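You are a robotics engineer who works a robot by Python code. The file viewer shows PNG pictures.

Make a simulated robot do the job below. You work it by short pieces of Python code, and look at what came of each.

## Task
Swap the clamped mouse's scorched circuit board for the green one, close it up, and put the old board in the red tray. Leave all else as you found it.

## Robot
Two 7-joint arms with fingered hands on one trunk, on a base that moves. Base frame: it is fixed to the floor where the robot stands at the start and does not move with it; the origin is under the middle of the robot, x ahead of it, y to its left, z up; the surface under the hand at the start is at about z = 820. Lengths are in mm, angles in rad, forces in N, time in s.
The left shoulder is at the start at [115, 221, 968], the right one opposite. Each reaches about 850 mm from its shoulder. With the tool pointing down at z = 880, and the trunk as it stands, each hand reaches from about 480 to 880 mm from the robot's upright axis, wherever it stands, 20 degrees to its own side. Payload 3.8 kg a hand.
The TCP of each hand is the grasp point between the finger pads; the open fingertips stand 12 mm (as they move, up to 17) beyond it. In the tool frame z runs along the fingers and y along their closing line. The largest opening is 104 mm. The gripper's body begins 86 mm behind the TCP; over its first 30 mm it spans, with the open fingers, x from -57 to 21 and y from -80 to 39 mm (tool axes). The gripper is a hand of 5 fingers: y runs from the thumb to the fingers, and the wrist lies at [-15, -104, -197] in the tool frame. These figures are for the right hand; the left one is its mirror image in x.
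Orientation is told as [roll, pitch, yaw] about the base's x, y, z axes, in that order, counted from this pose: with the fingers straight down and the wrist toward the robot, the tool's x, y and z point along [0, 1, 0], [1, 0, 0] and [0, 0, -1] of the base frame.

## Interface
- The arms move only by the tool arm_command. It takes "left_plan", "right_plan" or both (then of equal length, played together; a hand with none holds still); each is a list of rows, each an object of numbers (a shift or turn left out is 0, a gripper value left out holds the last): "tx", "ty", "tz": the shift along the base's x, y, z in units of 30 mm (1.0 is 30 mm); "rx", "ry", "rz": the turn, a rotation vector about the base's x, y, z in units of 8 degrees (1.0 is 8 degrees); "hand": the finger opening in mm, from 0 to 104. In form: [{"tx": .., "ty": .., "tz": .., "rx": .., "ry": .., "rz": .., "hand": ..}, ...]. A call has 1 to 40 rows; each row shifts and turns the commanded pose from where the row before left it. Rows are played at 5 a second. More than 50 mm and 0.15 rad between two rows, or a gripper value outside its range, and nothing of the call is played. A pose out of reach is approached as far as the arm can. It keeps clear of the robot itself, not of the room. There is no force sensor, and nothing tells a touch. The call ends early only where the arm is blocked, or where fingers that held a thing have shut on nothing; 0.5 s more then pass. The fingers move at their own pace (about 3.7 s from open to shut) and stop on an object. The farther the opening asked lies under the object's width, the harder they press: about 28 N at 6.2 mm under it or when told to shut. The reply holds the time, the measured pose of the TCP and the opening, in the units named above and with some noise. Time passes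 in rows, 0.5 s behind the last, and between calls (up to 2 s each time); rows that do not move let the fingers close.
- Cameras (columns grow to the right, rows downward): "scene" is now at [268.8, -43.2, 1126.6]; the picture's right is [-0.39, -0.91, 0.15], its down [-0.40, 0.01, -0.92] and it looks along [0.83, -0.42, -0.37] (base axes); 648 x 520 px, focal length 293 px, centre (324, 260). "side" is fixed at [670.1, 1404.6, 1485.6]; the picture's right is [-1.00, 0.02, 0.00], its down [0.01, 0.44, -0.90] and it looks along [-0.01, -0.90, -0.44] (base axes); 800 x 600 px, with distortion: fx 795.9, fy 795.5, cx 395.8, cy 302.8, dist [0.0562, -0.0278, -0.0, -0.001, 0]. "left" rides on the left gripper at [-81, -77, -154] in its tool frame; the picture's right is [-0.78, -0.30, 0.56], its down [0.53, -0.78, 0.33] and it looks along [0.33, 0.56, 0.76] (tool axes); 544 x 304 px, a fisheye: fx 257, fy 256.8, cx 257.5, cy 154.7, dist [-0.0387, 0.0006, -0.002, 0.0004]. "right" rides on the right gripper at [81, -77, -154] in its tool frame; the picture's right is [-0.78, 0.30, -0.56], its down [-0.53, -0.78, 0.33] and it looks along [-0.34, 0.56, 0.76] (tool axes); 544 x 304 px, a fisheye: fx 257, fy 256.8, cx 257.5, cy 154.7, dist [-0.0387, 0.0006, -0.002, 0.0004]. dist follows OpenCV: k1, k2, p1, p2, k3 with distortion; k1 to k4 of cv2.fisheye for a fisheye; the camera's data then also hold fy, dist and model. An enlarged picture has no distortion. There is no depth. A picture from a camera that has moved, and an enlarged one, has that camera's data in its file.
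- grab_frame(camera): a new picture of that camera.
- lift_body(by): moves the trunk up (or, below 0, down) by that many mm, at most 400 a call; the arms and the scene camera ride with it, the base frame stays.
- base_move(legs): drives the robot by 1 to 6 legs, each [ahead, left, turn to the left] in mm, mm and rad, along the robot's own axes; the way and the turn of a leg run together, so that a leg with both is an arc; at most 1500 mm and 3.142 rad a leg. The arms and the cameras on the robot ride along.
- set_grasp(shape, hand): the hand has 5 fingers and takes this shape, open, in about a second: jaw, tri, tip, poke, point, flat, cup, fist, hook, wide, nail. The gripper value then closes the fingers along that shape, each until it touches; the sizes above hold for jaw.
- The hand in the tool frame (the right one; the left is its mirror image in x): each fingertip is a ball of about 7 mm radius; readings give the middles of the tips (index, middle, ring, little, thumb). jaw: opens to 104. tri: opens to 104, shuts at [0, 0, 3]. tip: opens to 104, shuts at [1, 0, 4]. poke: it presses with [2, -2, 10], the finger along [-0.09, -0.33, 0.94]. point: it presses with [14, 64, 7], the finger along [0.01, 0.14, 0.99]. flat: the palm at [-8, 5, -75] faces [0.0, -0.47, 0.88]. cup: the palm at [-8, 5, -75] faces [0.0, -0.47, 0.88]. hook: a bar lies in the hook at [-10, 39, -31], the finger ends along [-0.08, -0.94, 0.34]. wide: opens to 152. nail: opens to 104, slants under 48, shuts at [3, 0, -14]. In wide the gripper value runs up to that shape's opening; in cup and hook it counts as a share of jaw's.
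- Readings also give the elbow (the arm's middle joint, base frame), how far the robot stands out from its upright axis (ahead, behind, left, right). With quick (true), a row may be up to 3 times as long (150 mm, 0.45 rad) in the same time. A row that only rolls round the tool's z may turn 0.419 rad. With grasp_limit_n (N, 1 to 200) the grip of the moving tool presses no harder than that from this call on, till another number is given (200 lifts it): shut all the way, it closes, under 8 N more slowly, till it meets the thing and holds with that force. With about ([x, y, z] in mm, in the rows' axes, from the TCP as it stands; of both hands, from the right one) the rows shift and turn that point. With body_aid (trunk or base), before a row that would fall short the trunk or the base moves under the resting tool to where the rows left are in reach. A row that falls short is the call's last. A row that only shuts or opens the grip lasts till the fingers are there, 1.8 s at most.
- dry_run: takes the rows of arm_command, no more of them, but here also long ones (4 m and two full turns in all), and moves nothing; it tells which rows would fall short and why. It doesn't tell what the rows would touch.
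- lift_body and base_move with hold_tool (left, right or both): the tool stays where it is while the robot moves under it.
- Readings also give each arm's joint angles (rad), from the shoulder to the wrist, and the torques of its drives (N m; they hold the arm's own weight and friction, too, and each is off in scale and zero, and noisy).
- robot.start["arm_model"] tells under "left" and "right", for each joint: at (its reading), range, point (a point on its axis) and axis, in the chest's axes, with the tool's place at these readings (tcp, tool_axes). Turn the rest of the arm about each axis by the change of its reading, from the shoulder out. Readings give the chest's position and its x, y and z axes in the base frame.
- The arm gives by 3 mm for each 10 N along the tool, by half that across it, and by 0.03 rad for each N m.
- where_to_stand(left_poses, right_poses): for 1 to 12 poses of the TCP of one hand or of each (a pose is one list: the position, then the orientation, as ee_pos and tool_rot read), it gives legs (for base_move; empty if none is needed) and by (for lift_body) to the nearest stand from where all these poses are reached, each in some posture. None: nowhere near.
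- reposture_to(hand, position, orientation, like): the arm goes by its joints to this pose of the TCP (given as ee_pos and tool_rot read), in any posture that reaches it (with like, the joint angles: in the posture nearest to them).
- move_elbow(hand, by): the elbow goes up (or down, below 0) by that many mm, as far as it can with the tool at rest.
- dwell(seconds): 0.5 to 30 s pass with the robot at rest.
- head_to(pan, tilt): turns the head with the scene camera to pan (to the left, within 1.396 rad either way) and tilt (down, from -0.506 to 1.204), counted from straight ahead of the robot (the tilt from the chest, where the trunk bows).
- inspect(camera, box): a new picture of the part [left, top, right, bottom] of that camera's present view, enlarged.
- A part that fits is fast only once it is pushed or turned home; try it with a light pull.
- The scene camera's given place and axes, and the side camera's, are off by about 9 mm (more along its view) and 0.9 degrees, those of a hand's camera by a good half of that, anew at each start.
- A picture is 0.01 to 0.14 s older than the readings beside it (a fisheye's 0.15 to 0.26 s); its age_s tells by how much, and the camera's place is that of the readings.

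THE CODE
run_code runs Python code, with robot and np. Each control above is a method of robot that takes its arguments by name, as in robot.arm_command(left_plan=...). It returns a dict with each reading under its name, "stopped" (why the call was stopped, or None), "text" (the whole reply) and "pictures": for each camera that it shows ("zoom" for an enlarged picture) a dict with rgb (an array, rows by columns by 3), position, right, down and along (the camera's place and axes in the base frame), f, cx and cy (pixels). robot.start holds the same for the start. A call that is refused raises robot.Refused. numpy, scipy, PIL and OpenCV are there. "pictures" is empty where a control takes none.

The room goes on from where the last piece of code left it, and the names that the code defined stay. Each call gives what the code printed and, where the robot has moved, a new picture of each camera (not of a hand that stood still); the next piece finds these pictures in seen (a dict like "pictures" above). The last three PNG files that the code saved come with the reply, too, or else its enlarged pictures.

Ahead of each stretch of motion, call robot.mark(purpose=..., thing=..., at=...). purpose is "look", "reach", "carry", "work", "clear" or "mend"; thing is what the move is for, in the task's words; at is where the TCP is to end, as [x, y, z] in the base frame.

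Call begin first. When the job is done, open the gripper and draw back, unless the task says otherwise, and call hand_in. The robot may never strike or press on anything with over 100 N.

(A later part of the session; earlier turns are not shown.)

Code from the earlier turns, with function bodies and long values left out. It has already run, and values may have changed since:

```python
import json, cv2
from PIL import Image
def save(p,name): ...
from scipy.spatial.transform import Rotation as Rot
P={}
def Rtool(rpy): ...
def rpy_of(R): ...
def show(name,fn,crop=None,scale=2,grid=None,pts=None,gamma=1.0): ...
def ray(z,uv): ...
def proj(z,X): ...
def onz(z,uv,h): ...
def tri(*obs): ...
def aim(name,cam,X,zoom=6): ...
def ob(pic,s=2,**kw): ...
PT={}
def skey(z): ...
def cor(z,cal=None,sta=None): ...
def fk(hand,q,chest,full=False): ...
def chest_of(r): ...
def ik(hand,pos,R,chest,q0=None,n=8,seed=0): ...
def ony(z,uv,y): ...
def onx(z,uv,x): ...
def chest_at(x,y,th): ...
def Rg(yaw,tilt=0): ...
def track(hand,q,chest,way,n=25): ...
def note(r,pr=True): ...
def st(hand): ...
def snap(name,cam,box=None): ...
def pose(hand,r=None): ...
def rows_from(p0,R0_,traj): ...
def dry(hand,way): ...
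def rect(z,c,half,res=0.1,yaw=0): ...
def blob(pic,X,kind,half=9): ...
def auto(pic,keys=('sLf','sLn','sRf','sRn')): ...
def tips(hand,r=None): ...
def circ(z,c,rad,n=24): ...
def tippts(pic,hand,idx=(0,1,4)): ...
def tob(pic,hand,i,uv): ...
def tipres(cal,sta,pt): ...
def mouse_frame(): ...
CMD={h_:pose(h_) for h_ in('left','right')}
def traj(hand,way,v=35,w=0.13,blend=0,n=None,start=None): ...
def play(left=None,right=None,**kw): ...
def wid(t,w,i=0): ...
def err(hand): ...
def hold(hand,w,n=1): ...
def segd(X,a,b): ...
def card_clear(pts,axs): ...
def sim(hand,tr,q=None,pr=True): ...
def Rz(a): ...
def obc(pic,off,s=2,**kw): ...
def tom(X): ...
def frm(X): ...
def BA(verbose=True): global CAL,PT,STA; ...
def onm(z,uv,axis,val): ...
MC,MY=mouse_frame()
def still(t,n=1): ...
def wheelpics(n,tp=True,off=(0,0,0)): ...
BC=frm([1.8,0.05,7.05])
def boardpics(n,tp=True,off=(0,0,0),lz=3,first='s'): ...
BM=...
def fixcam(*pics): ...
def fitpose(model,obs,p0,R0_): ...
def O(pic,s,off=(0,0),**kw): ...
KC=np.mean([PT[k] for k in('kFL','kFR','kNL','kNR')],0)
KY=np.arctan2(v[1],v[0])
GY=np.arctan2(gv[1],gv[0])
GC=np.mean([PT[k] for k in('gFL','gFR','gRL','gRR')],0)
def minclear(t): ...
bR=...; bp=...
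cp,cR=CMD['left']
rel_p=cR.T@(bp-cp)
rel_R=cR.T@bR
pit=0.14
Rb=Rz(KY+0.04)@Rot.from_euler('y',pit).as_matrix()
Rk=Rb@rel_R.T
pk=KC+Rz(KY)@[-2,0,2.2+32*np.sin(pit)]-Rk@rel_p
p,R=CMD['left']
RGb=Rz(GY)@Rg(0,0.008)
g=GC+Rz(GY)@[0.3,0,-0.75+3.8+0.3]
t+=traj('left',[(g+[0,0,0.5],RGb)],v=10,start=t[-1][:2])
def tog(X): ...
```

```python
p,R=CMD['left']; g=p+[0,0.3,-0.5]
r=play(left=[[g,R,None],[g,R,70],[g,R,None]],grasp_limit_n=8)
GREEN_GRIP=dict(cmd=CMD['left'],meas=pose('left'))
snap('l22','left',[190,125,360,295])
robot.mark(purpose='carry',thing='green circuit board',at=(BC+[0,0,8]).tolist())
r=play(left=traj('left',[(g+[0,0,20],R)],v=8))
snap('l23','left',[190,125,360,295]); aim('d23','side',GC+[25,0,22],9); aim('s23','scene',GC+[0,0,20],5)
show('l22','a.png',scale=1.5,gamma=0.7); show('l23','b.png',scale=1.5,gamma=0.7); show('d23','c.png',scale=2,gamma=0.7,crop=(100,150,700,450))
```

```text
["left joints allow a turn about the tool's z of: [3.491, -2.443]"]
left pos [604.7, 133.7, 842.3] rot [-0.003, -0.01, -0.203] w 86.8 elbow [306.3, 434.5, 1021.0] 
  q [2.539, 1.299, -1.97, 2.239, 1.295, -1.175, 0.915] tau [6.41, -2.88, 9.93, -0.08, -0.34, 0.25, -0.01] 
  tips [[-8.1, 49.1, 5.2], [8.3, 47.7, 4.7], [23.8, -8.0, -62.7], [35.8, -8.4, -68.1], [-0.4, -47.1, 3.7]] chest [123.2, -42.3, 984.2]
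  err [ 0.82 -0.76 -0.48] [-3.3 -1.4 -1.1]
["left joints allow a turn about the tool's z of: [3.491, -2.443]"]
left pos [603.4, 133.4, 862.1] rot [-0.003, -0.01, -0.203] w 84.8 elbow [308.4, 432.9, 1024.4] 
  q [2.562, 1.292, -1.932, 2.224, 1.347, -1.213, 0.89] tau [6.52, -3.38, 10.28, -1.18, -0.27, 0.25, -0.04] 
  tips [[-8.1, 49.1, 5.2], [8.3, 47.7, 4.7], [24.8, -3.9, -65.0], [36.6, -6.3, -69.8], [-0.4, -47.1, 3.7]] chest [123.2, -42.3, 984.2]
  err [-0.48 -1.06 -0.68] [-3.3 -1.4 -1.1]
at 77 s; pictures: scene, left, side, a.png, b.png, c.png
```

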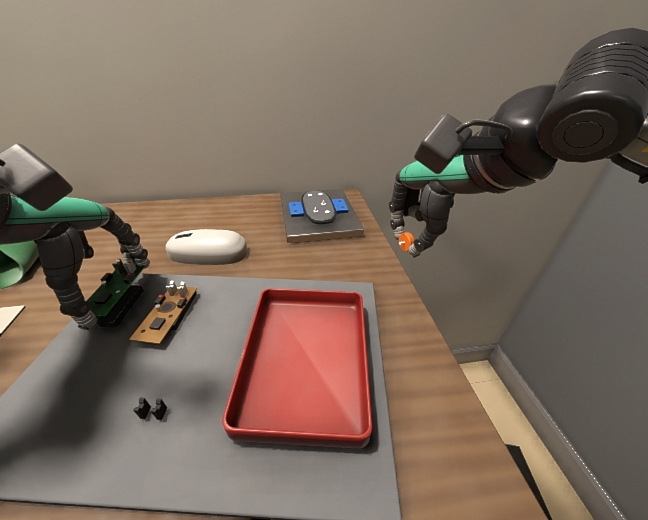

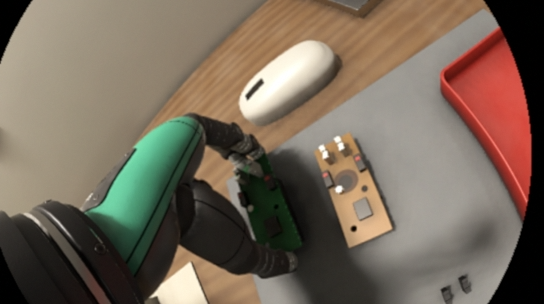

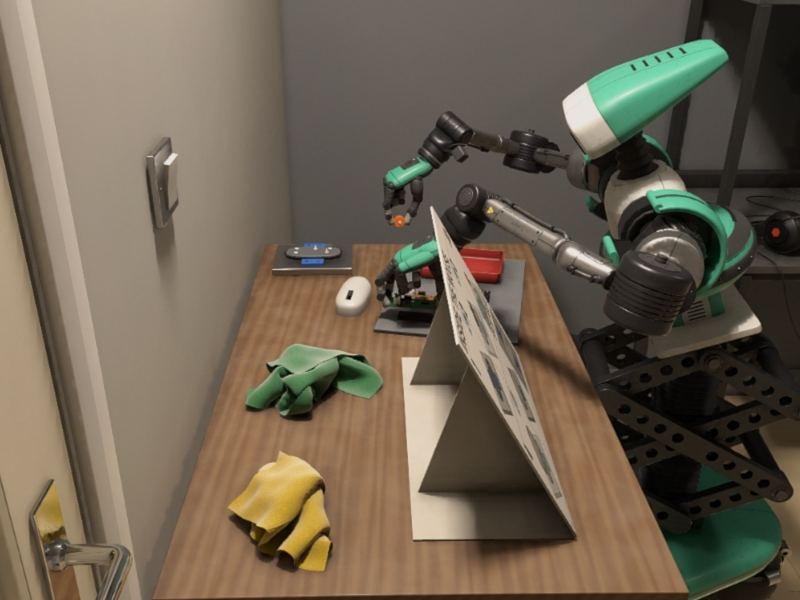

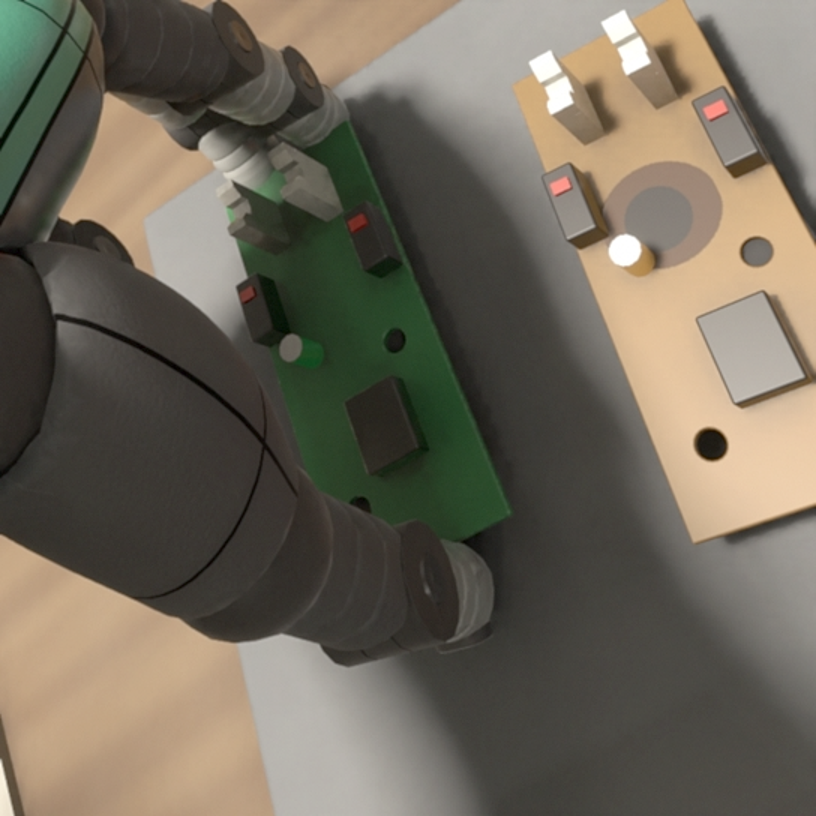

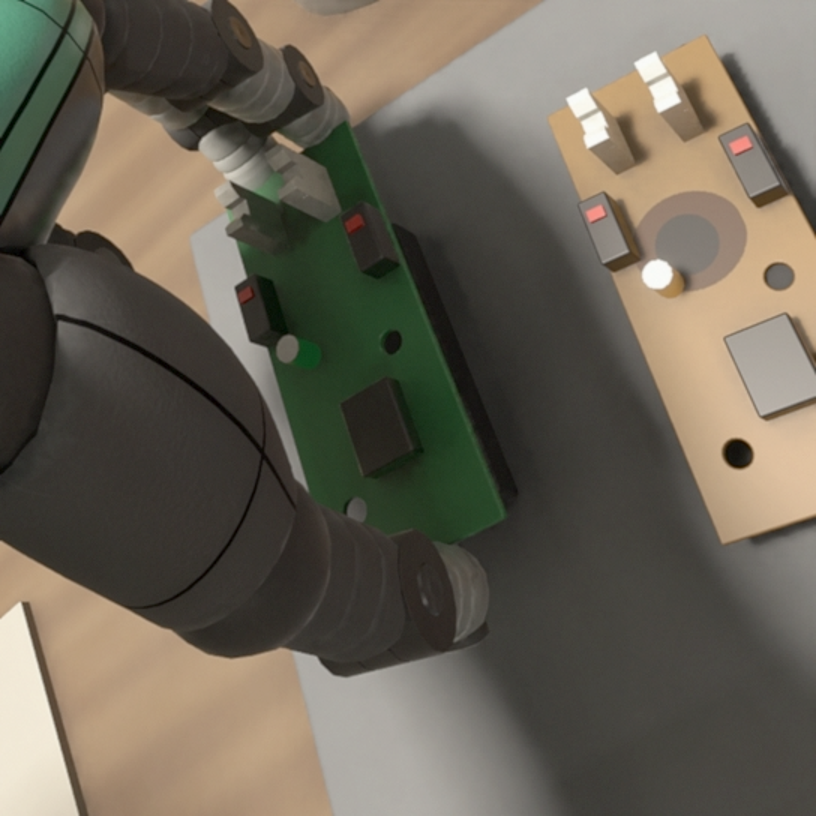

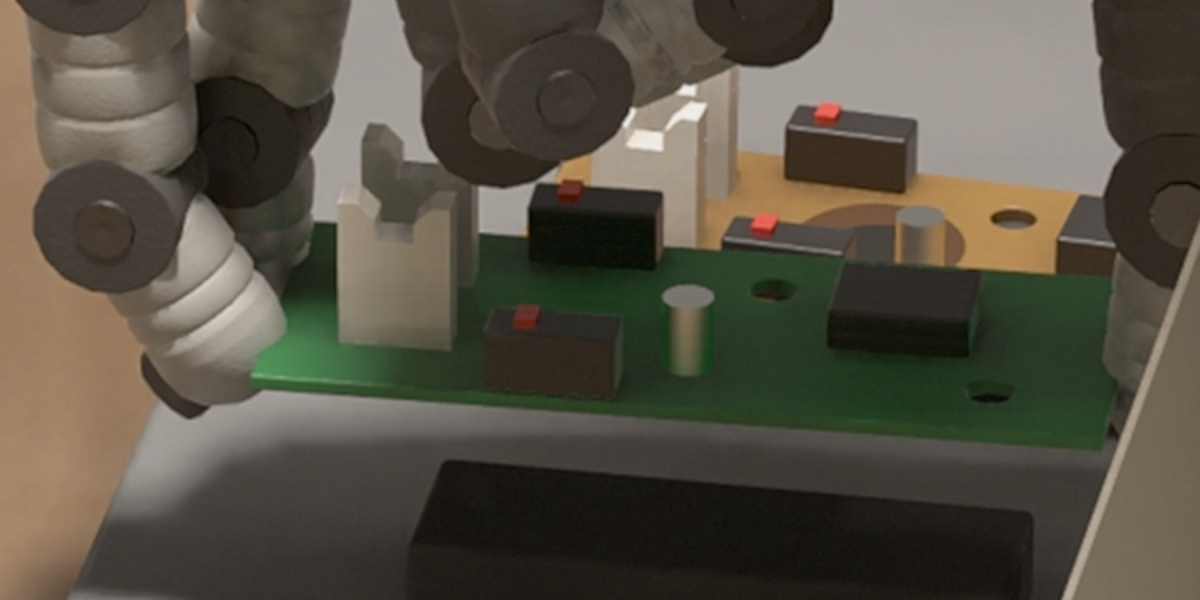

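```python
cp,cR=GREEN_GRIP['cmd']; rel_p=cR.T@(GC-cp); rel_R=cR.T@Rz(GY)
Rk=Rz(MY)@rel_R.T; pk=BC+[0,0,10]-Rk@rel_p
p,R=CMD['left']
t=traj('left',[(p+[8,-10,33],R),(pk+[-22,25,30],Rk),(pk+[0,0,10],Rk),(pk,Rk)],v=[22,35,20,7],blend=0.6); sim('left',t); assert minclear(t)>30
r=play(left=still(t))
boardpics('24',False,off=np.array([0,0,8.]))
```

```text
left 16 rows; err 0.0 card clearance min 45 end 102 elbow [ 460.  110. 1045.] q [ 2.24 -0.02 -1.86  0.77  1.45 -1.18  0.99]
["left joints allow a turn about the tool's z of: [1.047, -0.349]"]
left pos [801.5, -133.3, 863.3] rot [-0.003, -0.007, 0.026] w 85.8 elbow [464.6, 111.5, 1046.3] 
  q [2.246, -0.012, -1.871, 0.784, 1.459, -1.182, 0.995] tau [13.48, 1.85, 6.56, -1.85, -0.43, 0.16, -0.01] 
  tips [[-8.1, 49.1, 5.2], [8.3, 47.7, 4.7], [24.8, -3.9, -65.0], [36.6, -6.3, -69.8], [-0.3, -45.7, 3.9]] chest [123.3, -42.4, 984.0]
  err [ 0.13 -0.37 -1.12] [-3.   0.9  0.6]
s24 [('sLf', [-0.06, -0.09]), ('sLn', [-0.08, -0.1]), ('sRf', [-0.0, -0.13]), ('sRn', [-0.1, -0.14])]
l24 [('sRf', [-1.66, -1.41]), ('sRn', [-1.68, -1.37])]
r24 [('sLf', [0.72, 0.26]), ('sLn', [0.73, 0.2]), ('sRf', [0.89, 0.64]), ('sRn', [0.88, 0.65])]
at 81 s; pictures: scene, left, side, a.png, b.png, c.png
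```

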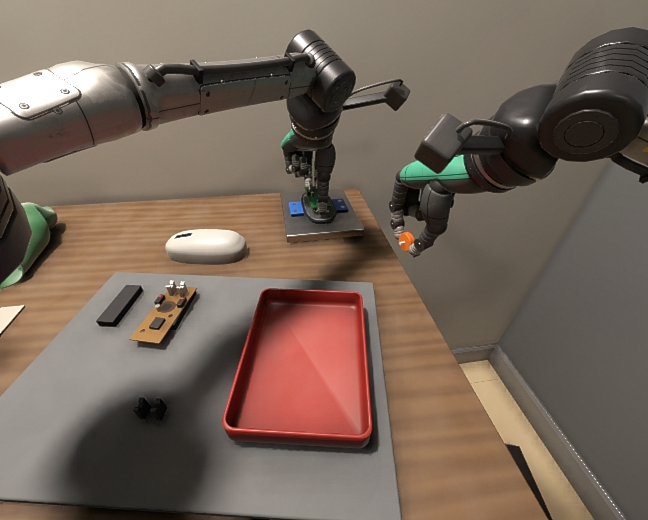

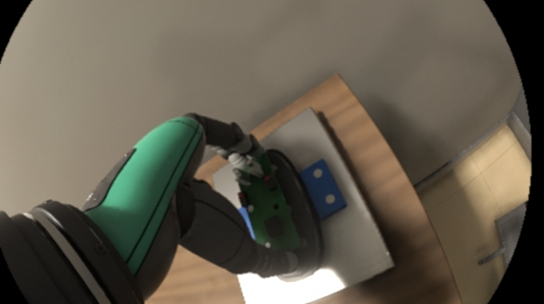

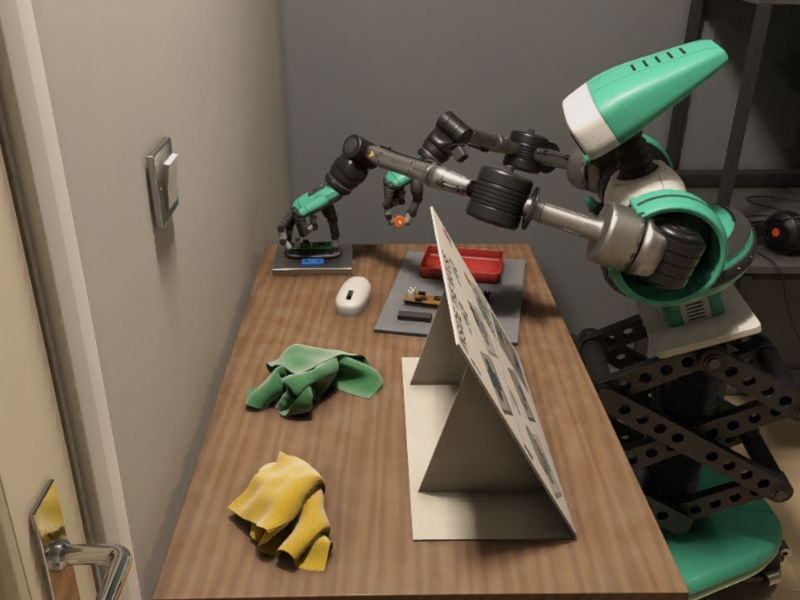

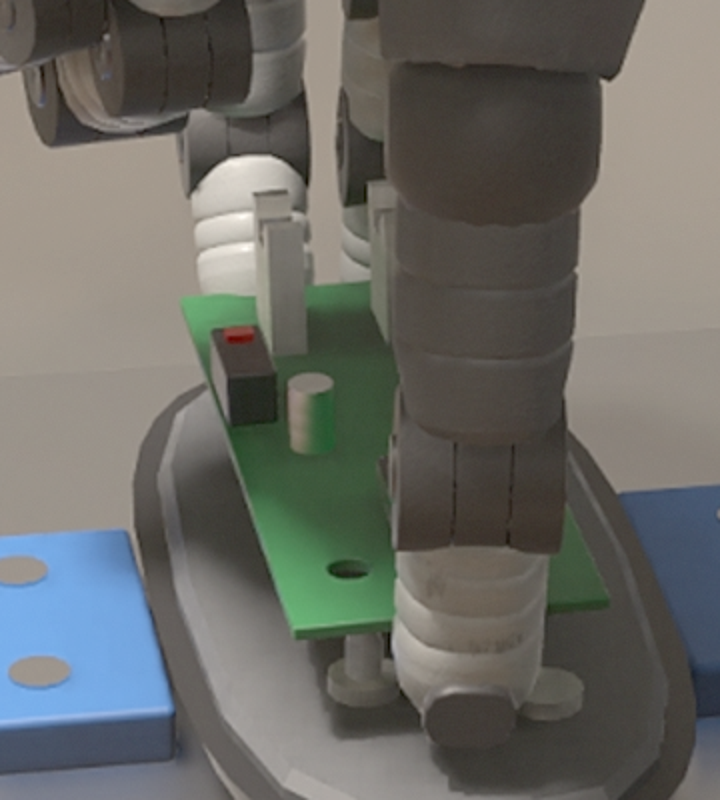

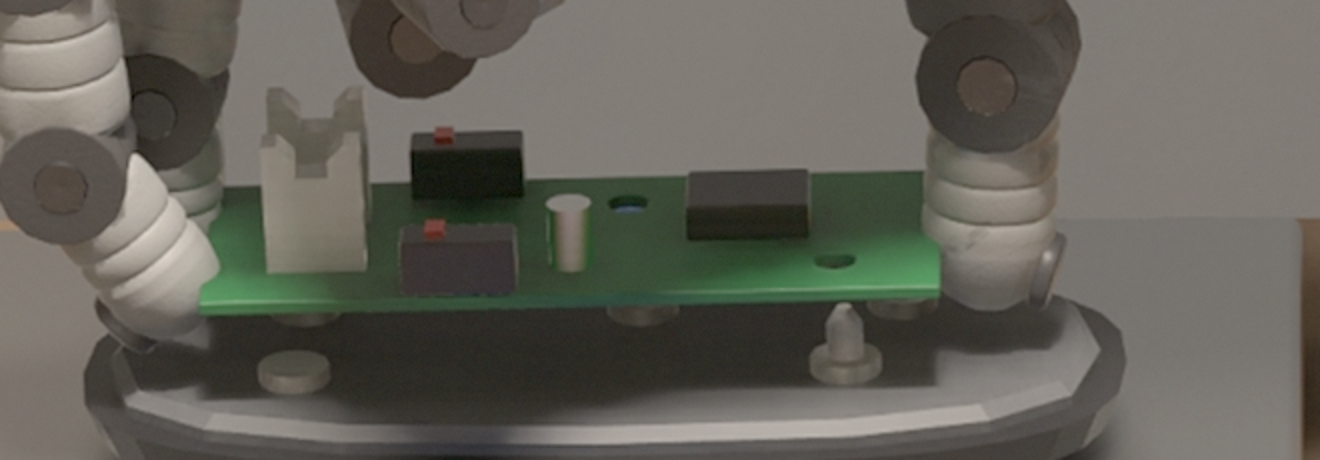

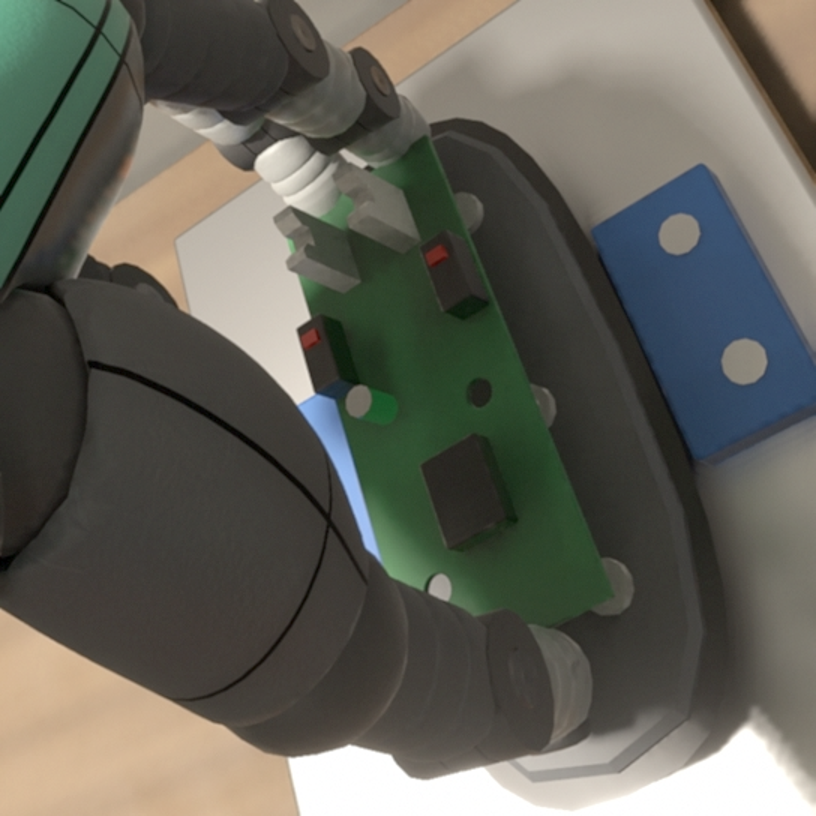

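```python
ob('l24',s=1.5,bRfo=(703,164)); fixcam('s24'); fixcam('l24')
obs=O('s24',2,(144,60),RL=(294,631),RR=(609,600),FL=(181,298),A=(348,569),redL=(238,332),cap=(310,383))+O('d24',2,(60,170),FL=(201,305),RL=(938,289),A=(834,261),B=(628,203),redL=(434,225),redR=(444,131),cap=(569,204))
bp,bR=fitpose(BM,obs,BC+[0,0,10],Rz(MY))
def rep(bp,bR):
    print('A',Rz(-MY)@(bp+bR@BM['A']-PT['pA']),'B',Rz(-MY)@(bp+bR@BM['B']-PT['pB']),'centre',Rz(-MY)@(bp-BC),'rpy',Rot.from_matrix(Rz(-MY)@bR).as_euler('xyz',degrees=True))
rep(bp,bR)
bp2,bR2=fitpose(BM,obs+O('l24',1.5,RR=(614,595),FR=(427,135),B=(479,392),redR=(435,254),redL=(310,337),cap=(358,401)),bp,bR); rep(bp2,bR2)
```

```text
fit rms 0.62 max 1.69 pos [ 802.12 -131.36  861.68] rpy deg [-1.31  0.31  2.29]
A [0.81 1.55 5.87] B [1.18 1.78 6.12] centre [ 1.03  1.84 10.62] rpy [-1.31  0.31  0.84]
fit rms 0.71 max 1.96 pos [ 802.2  -131.35  861.7 ] rpy deg [-1.29  0.28  2.38]
A [0.88 1.51 5.87] B [1.28 1.79 6.13] centre [ 1.11  1.85 10.63] rpy [-1.29  0.28  0.93]
at 81 s; pictures: none, as the robot has not moved
```

```python
cp,cR=CMD['left']; rel_p=cR.T@(bp2-cp); rel_R=cR.T@bR2
Rb=Rz(MY)@Rot.from_euler('xy',[-0.008,-0.003]).as_matrix(); Rk=Rb@rel_R.T
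c=(PT['pA']+PT['pB'])/2-Rb@((np.array(BM['A'])+BM['B'])/2); c[2]=BC[2]+5.0
pk=c-Rk@rel_p; print(pk-cp)
r=play(left=still(traj('left',[(pk+[0,0,3.5],Rk),(pk,Rk)],v=1.8)))
boardpics('25',False,off=np.array([0,0,8.]))
```

```text
[-1.07 -2.   -5.66]
["left joints allow a turn about the tool's z of: [1.047, -0.349]"]
left pos [800.0, -135.6, 859.5] rot [0.015, -0.018, 0.008] w 85.8 elbow [460.6, 110.7, 1047.1] 
  q [2.244, -0.01, -1.878, 0.805, 1.443, -1.173, 0.998] tau [13.23, 1.3, 6.36, -1.78, -0.29, 0.04, -0.1] 
  tips [[-8.1, 49.1, 5.2], [8.3, 47.7, 4.7], [24.8, -3.9, -65.0], [36.6, -6.3, -69.8], [-0.7, -47.2, 4.0]] chest [123.2, -42.4, 984.0]
  err [-0.3  -0.68  0.75] [ 0.4 -2.4 -0.9]
s25 [('sLf', [-0.28, -0.05]), ('sLn', [-0.25, -0.03]), ('sRf', [-0.19, 0.01]), ('sRn', [-0.2, 0.0])]
l25 [('sRf', [1.03, -0.15]), ('sRn', [0.95, -0.17])]
r25 [('sLf', [0.03, 0.01]), ('sLn', [0.1, -0.01]), ('sRf', [0.2, 0.6]), ('sRn', [0.25, 0.59])]
at 82 s; pictures: scene, left, side, a.png, b.png, c.png
```

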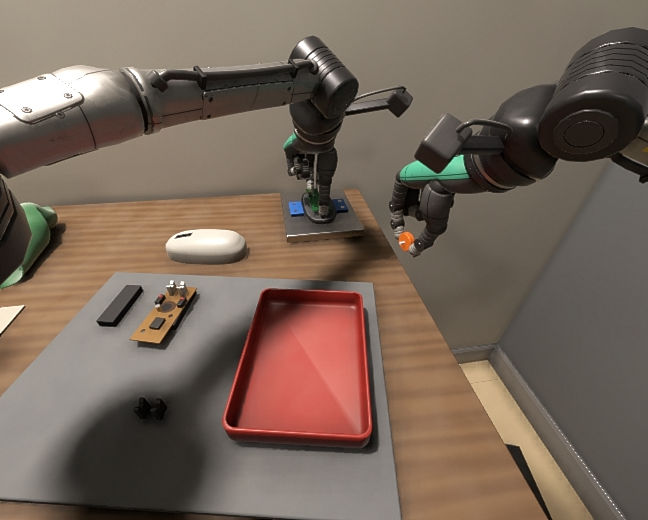

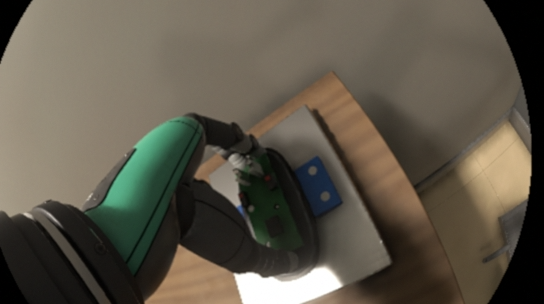

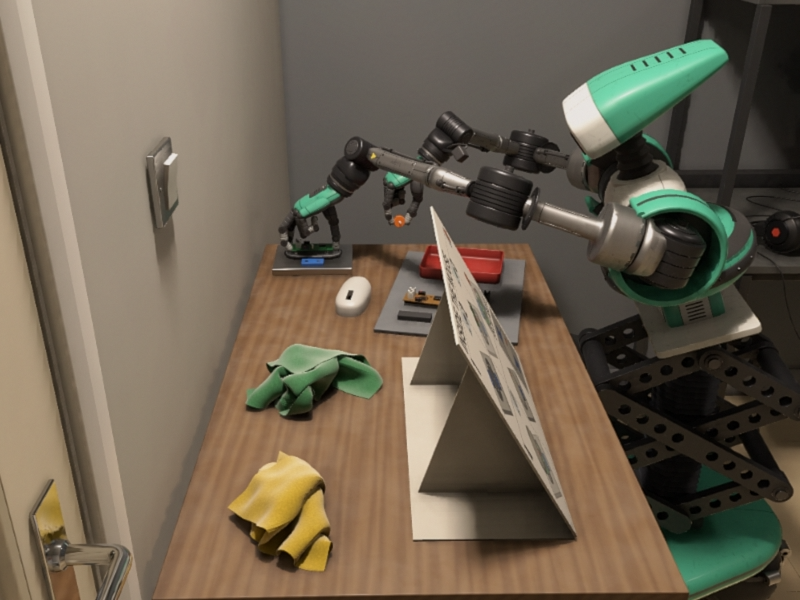

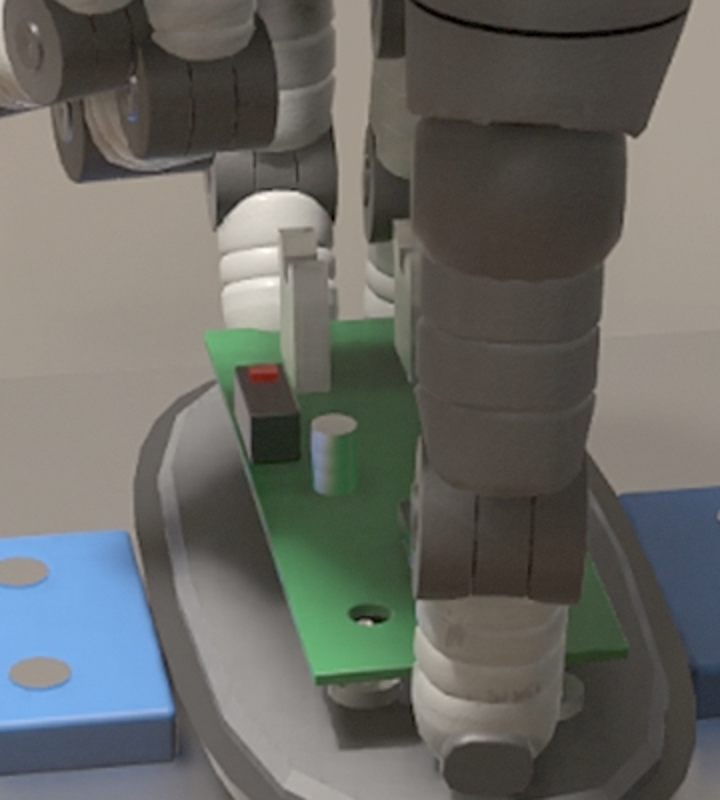

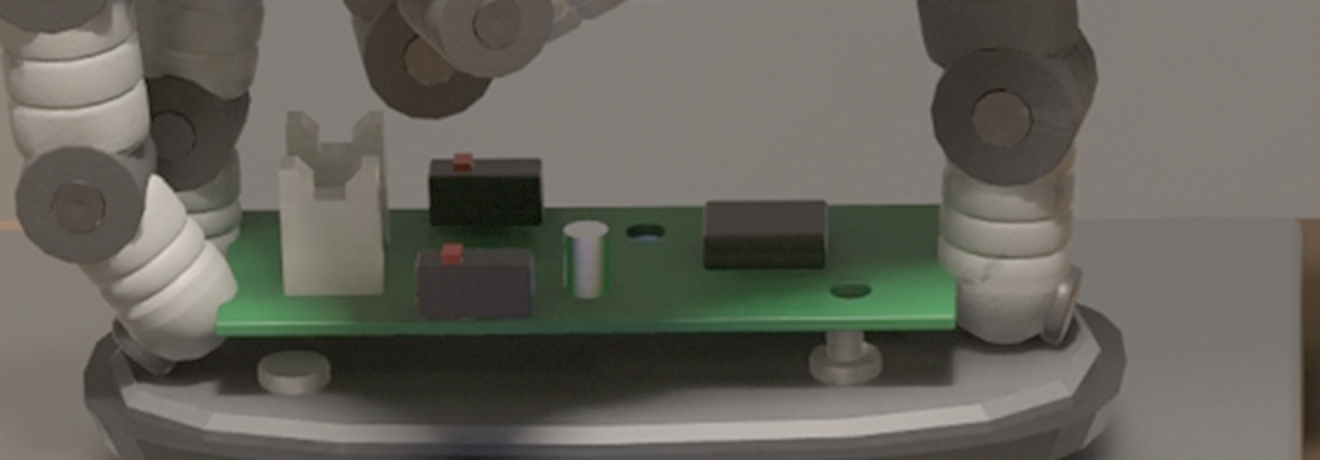

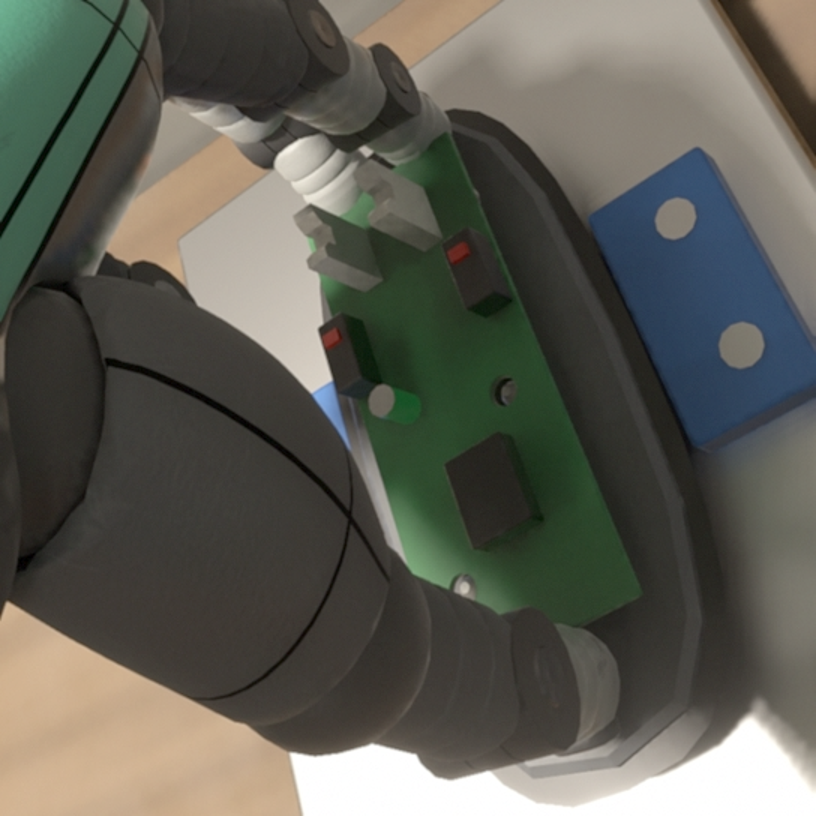

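```python
p,R=CMD['left']; g=p+[0.6,0.45,-1.8]
r=play(left=[[p+[0.6,0.45,-0.6],R,None],[g,R,None],[g,R,None],[g,R,95],[g,R,None]])
boardpics('26',False,off=np.array([0,0,4.]))
```

```text
["left joints allow a turn about the tool's z of: [1.047, -0.349]"]
left pos [800.6, -135.0, 857.7] rot [0.015, -0.018, 0.01] w 92.0 elbow [462.8, 110.2, 1046.8] 
  q [2.241, -0.012, -1.878, 0.803, 1.442, -1.171, 0.998] tau [11.59, 1.58, 5.68, -1.42, -0.19, 0.04, -0.08] 
  tips [[-7.9, 50.8, 4.5], [8.5, 51.5, 4.3], [24.8, -3.9, -65.0], [36.6, -6.3, -69.8], [-0.3, -51.9, 4.0]] chest [123.0, -42.4, 984.0]
  err [-0.3  -0.53  0.75] [ 0.4 -2.4  1.1]
s26 [('sLf', [-0.33, -0.06]), ('sLn', [-0.31, -0.05]), ('sRf', [-0.26, -0.05]), ('sRn', [-0.26, -0.05])]
l26 [('sRf', [-0.52, -2.32]), ('sRn', [-0.44, -2.29])]
r26 [('sLf', [0.09, -0.0]), ('sLn', [0.15, -0.02]), ('sRf', [0.26, 0.46]), ('sRn', [0.26, 0.44])]
at 84 s; pictures: scene, left, side, a.png, b.png, c.png
```

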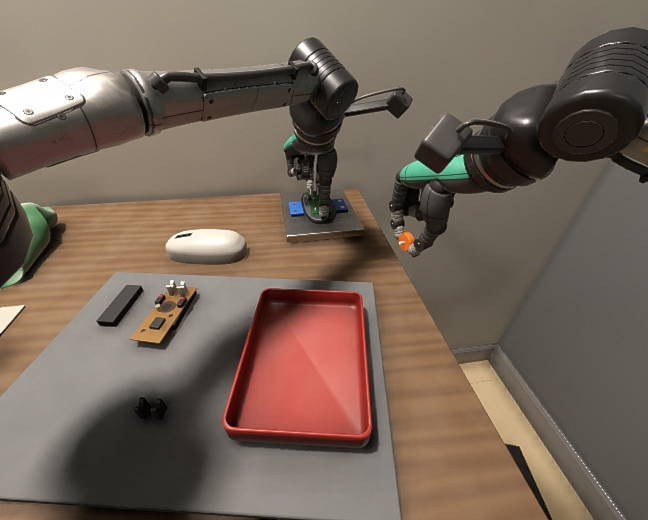

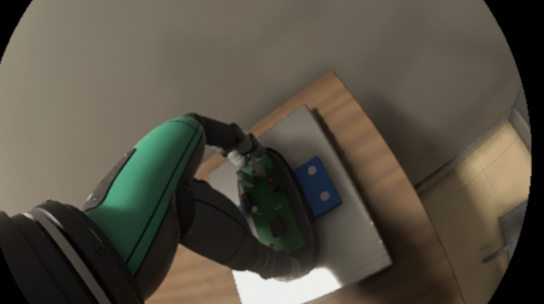

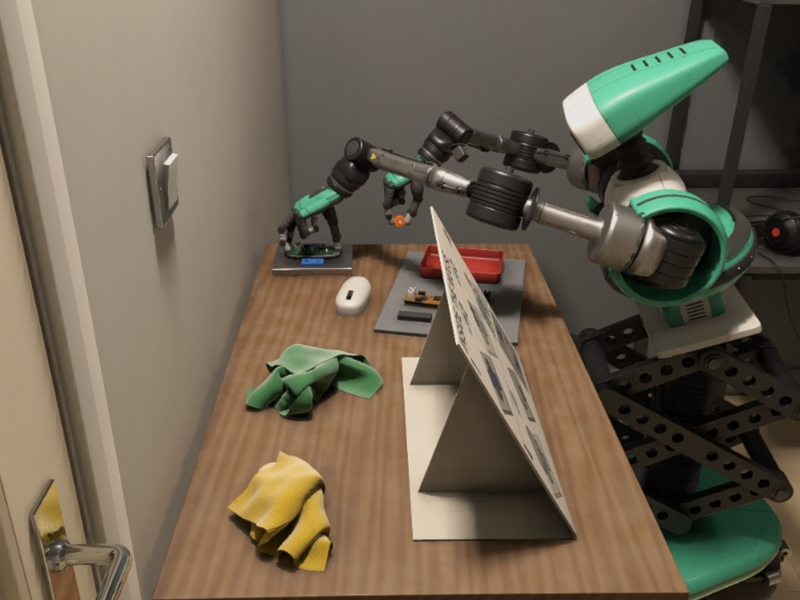

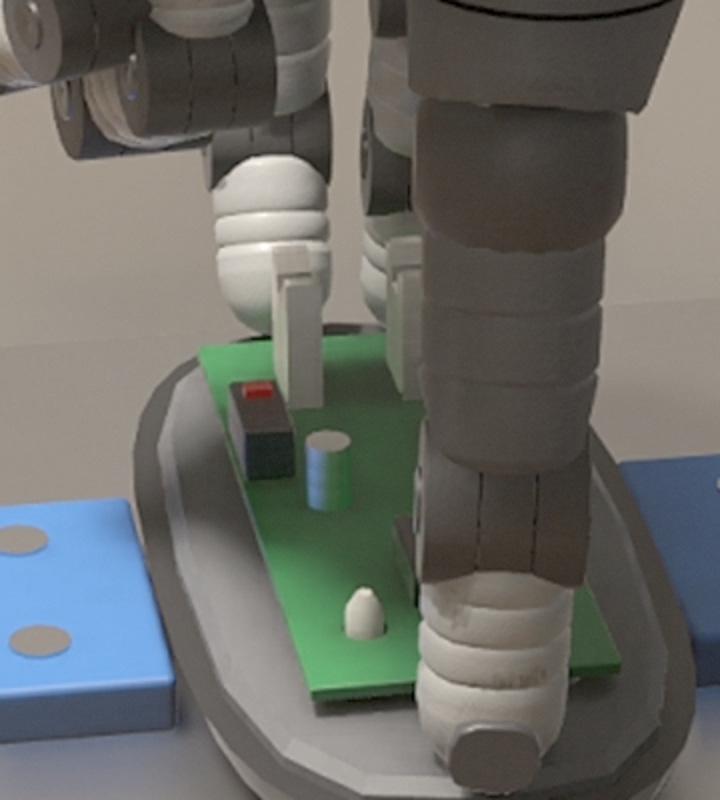

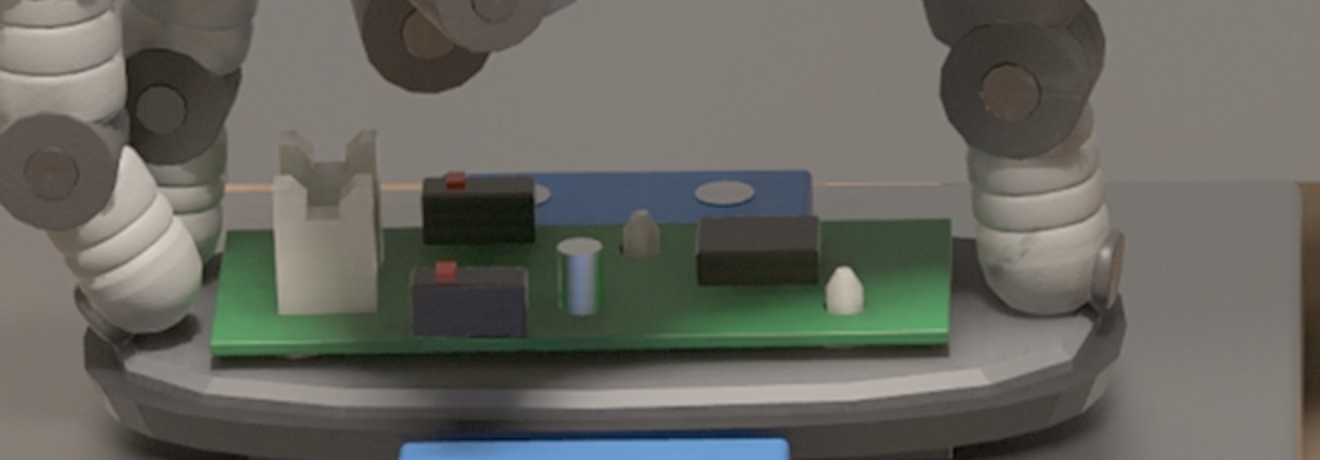

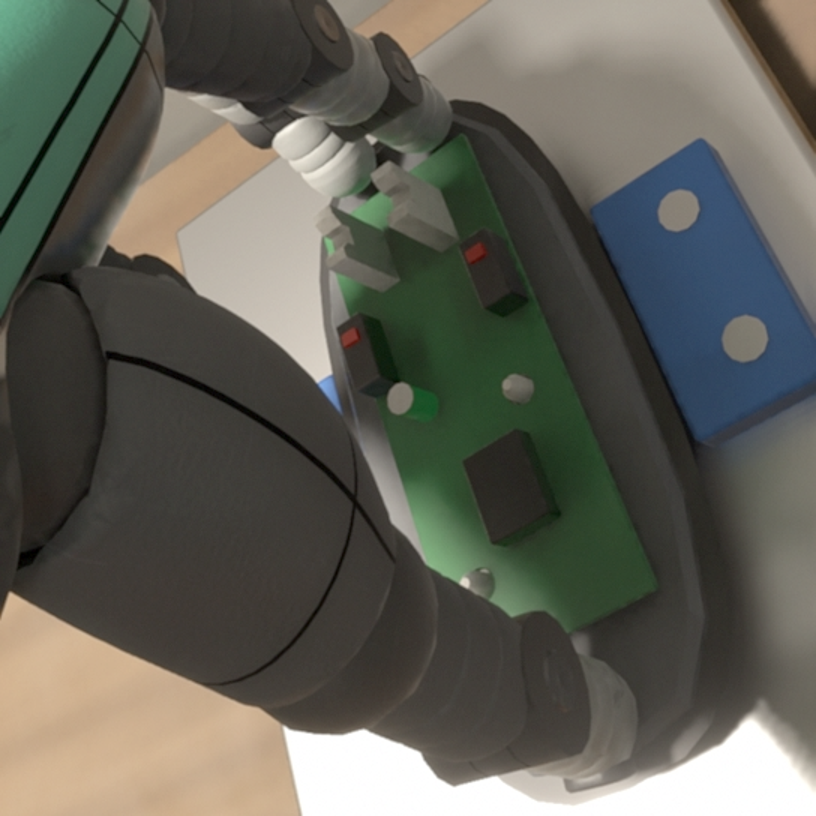

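```python
p,R=CMD['left']; RP=Rz(MY)@Rg(0,0.10)
top=frm([25,0,32]); dn=frm([25,0,20.5])
t=traj('left',[(p+[0,0,19],R),(top,RP)],v=[10,10],blend=0.5); wid(t,70,3); t=still(t,1)
t+=traj('left',[(dn,RP)],v=3,start=t[-1][:2]); sim('left',t)
robot.mark(purpose='work',thing='green circuit board',at=dn.tolist())
r=play(left=still(t,1),grasp_limit_n=200)
boardpics('27',False,off=np.array([0,0,4.]))
```

```text
left 14 rows; err 0.0 card clearance min 102 end 106 elbow [ 460.  104. 1041.] q [ 2.23 -0.04 -1.9   0.73  1.4  -1.1   1.01]
["left joints allow a turn about the tool's z of: [1.047, -0.349]"]
left pos [823.6, -131.6, 870.5] rot [-0.008, -0.09, 0.027] w 68.5 elbow [467.1, 106.6, 1031.4] 
  q [2.189, -0.024, -1.772, 0.726, 1.295, -1.155, 0.984] tau [8.3, 1.05, 2.81, 1.18, 0.06, -0.34, -0.19] 
  tips [[-8.6, 41.0, 4.1], [8.4, 42.2, 4.0], [24.4, -6.8, -55.2], [35.2, -7.9, -61.2], [0.0, -43.0, 1.4]] chest [124.0, -43.3, 983.6]
  err [-0.73  1.09  5.98] [-8.2  9.8  0.9]
s27 [('sLf', [-0.41, -0.01]), ('sLn', [-0.39, -0.0]), ('sRf', [-0.36, 0.04]), ('sRn', [-0.35, 0.05])]
l27 [('sRf', [-0.59, -2.86]), ('sRn', [-0.42, -2.84])]
r27 [('sLf', [1.59, -0.64]), ('sLn', [1.53, -0.65]), ('sRf', [1.37, -0.62]), ('sRn', [1.31, -0.61])]
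at 88 s; pictures: scene, left, side, a.png, b.png, c.png
```

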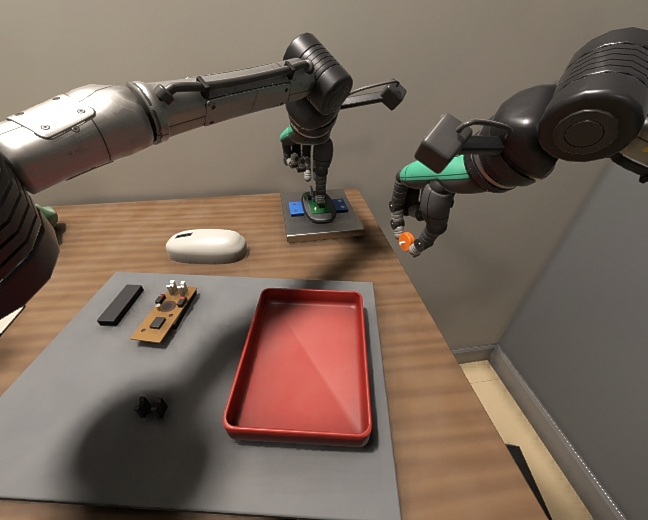

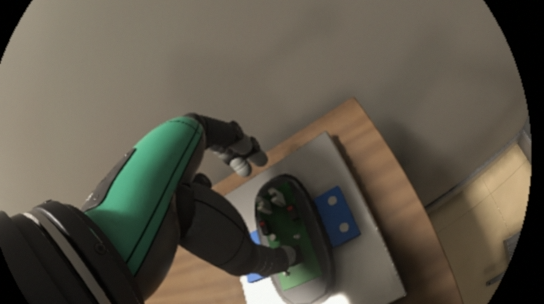

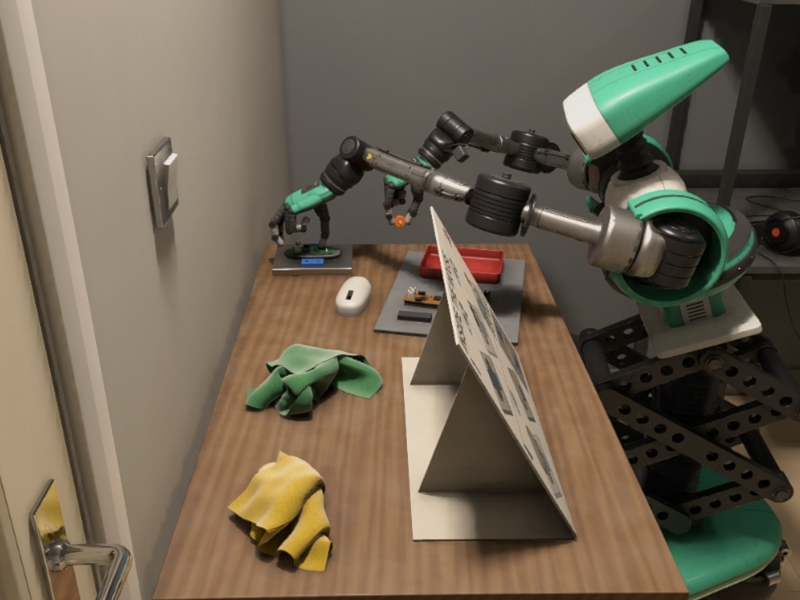

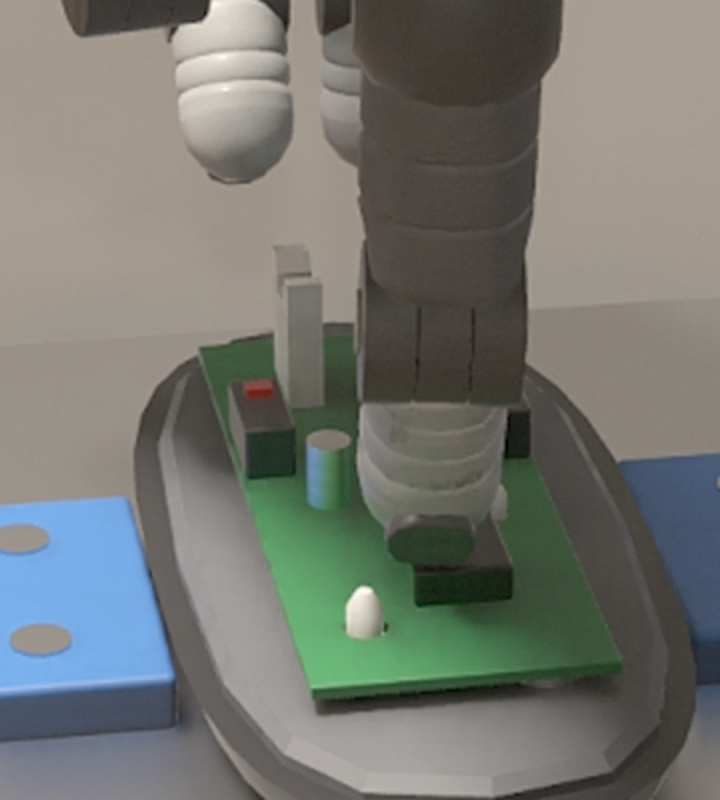

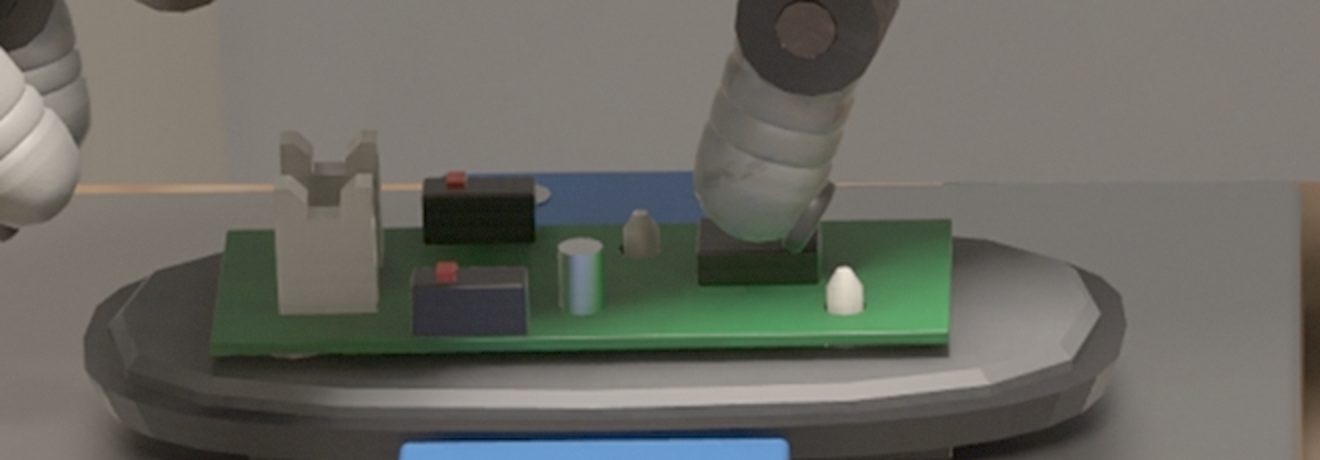

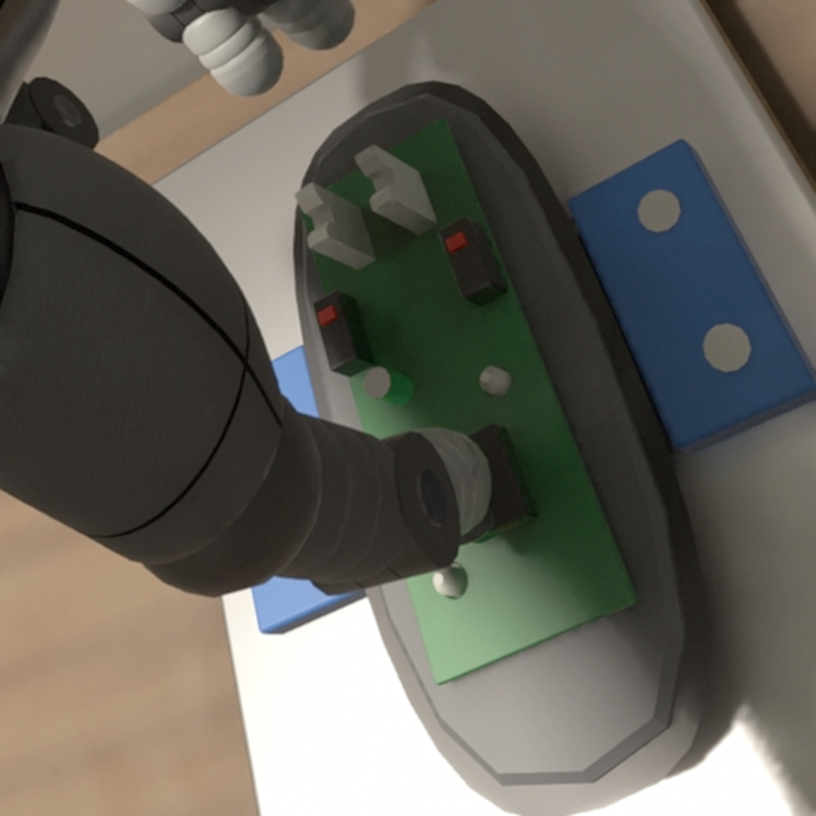

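```python
aim('r28w','right',pose('right')[0]+[0,0,-3],8)
def reframe(z,ref):
    s=ref['f']/z['f']; M=np.array([[s,0,ref['cx']-s*z['cx']+0.5*(s-1)],[0,s,ref['cy']-s*z['cy']+0.5*(s-1)]])
    return cv2.warpAffine(z['rgb'],M,ref['rgb'].shape[1::-1],flags=cv2.INTER_CUBIC)
ref=P['r28w']
Image.fromarray(np.hstack([reframe(P['r11'],ref),reframe(P['r12'],ref),ref['rgb']])).save('a.png')
aim('d28w','side',pose('right')[0],14); show('d28w','b.png',scale=1,gamma=0.7)
aim('s28w','scene',pose('right')[0],12); show('s28w','c.png',scale=1,gamma=0.7)
st('right')
```

```text
right pos [619.0, -227.2, 880.3] rot [-0.001, -0.1, 0.25] w 21.7 elbow [304.2, -505.7, 953.0] 
  q [1.78, 0.944, -1.087, 2.026, -1.979, 1.34, -2.461] tau [18.07, 0.44, 7.37, -0.52, -0.34, -0.7, -0.07] 
  tips [[0.9, 15.7, 4.4], [-8.1, -2.8, -57.9], [-24.9, -5.5, -64.5], [-36.5, -5.0, -70.2], [1.4, -18.5, 3.7]] chest [124.0, -43.3, 983.6]
at 88 s; pictures: a.png, b.png, c.png
```

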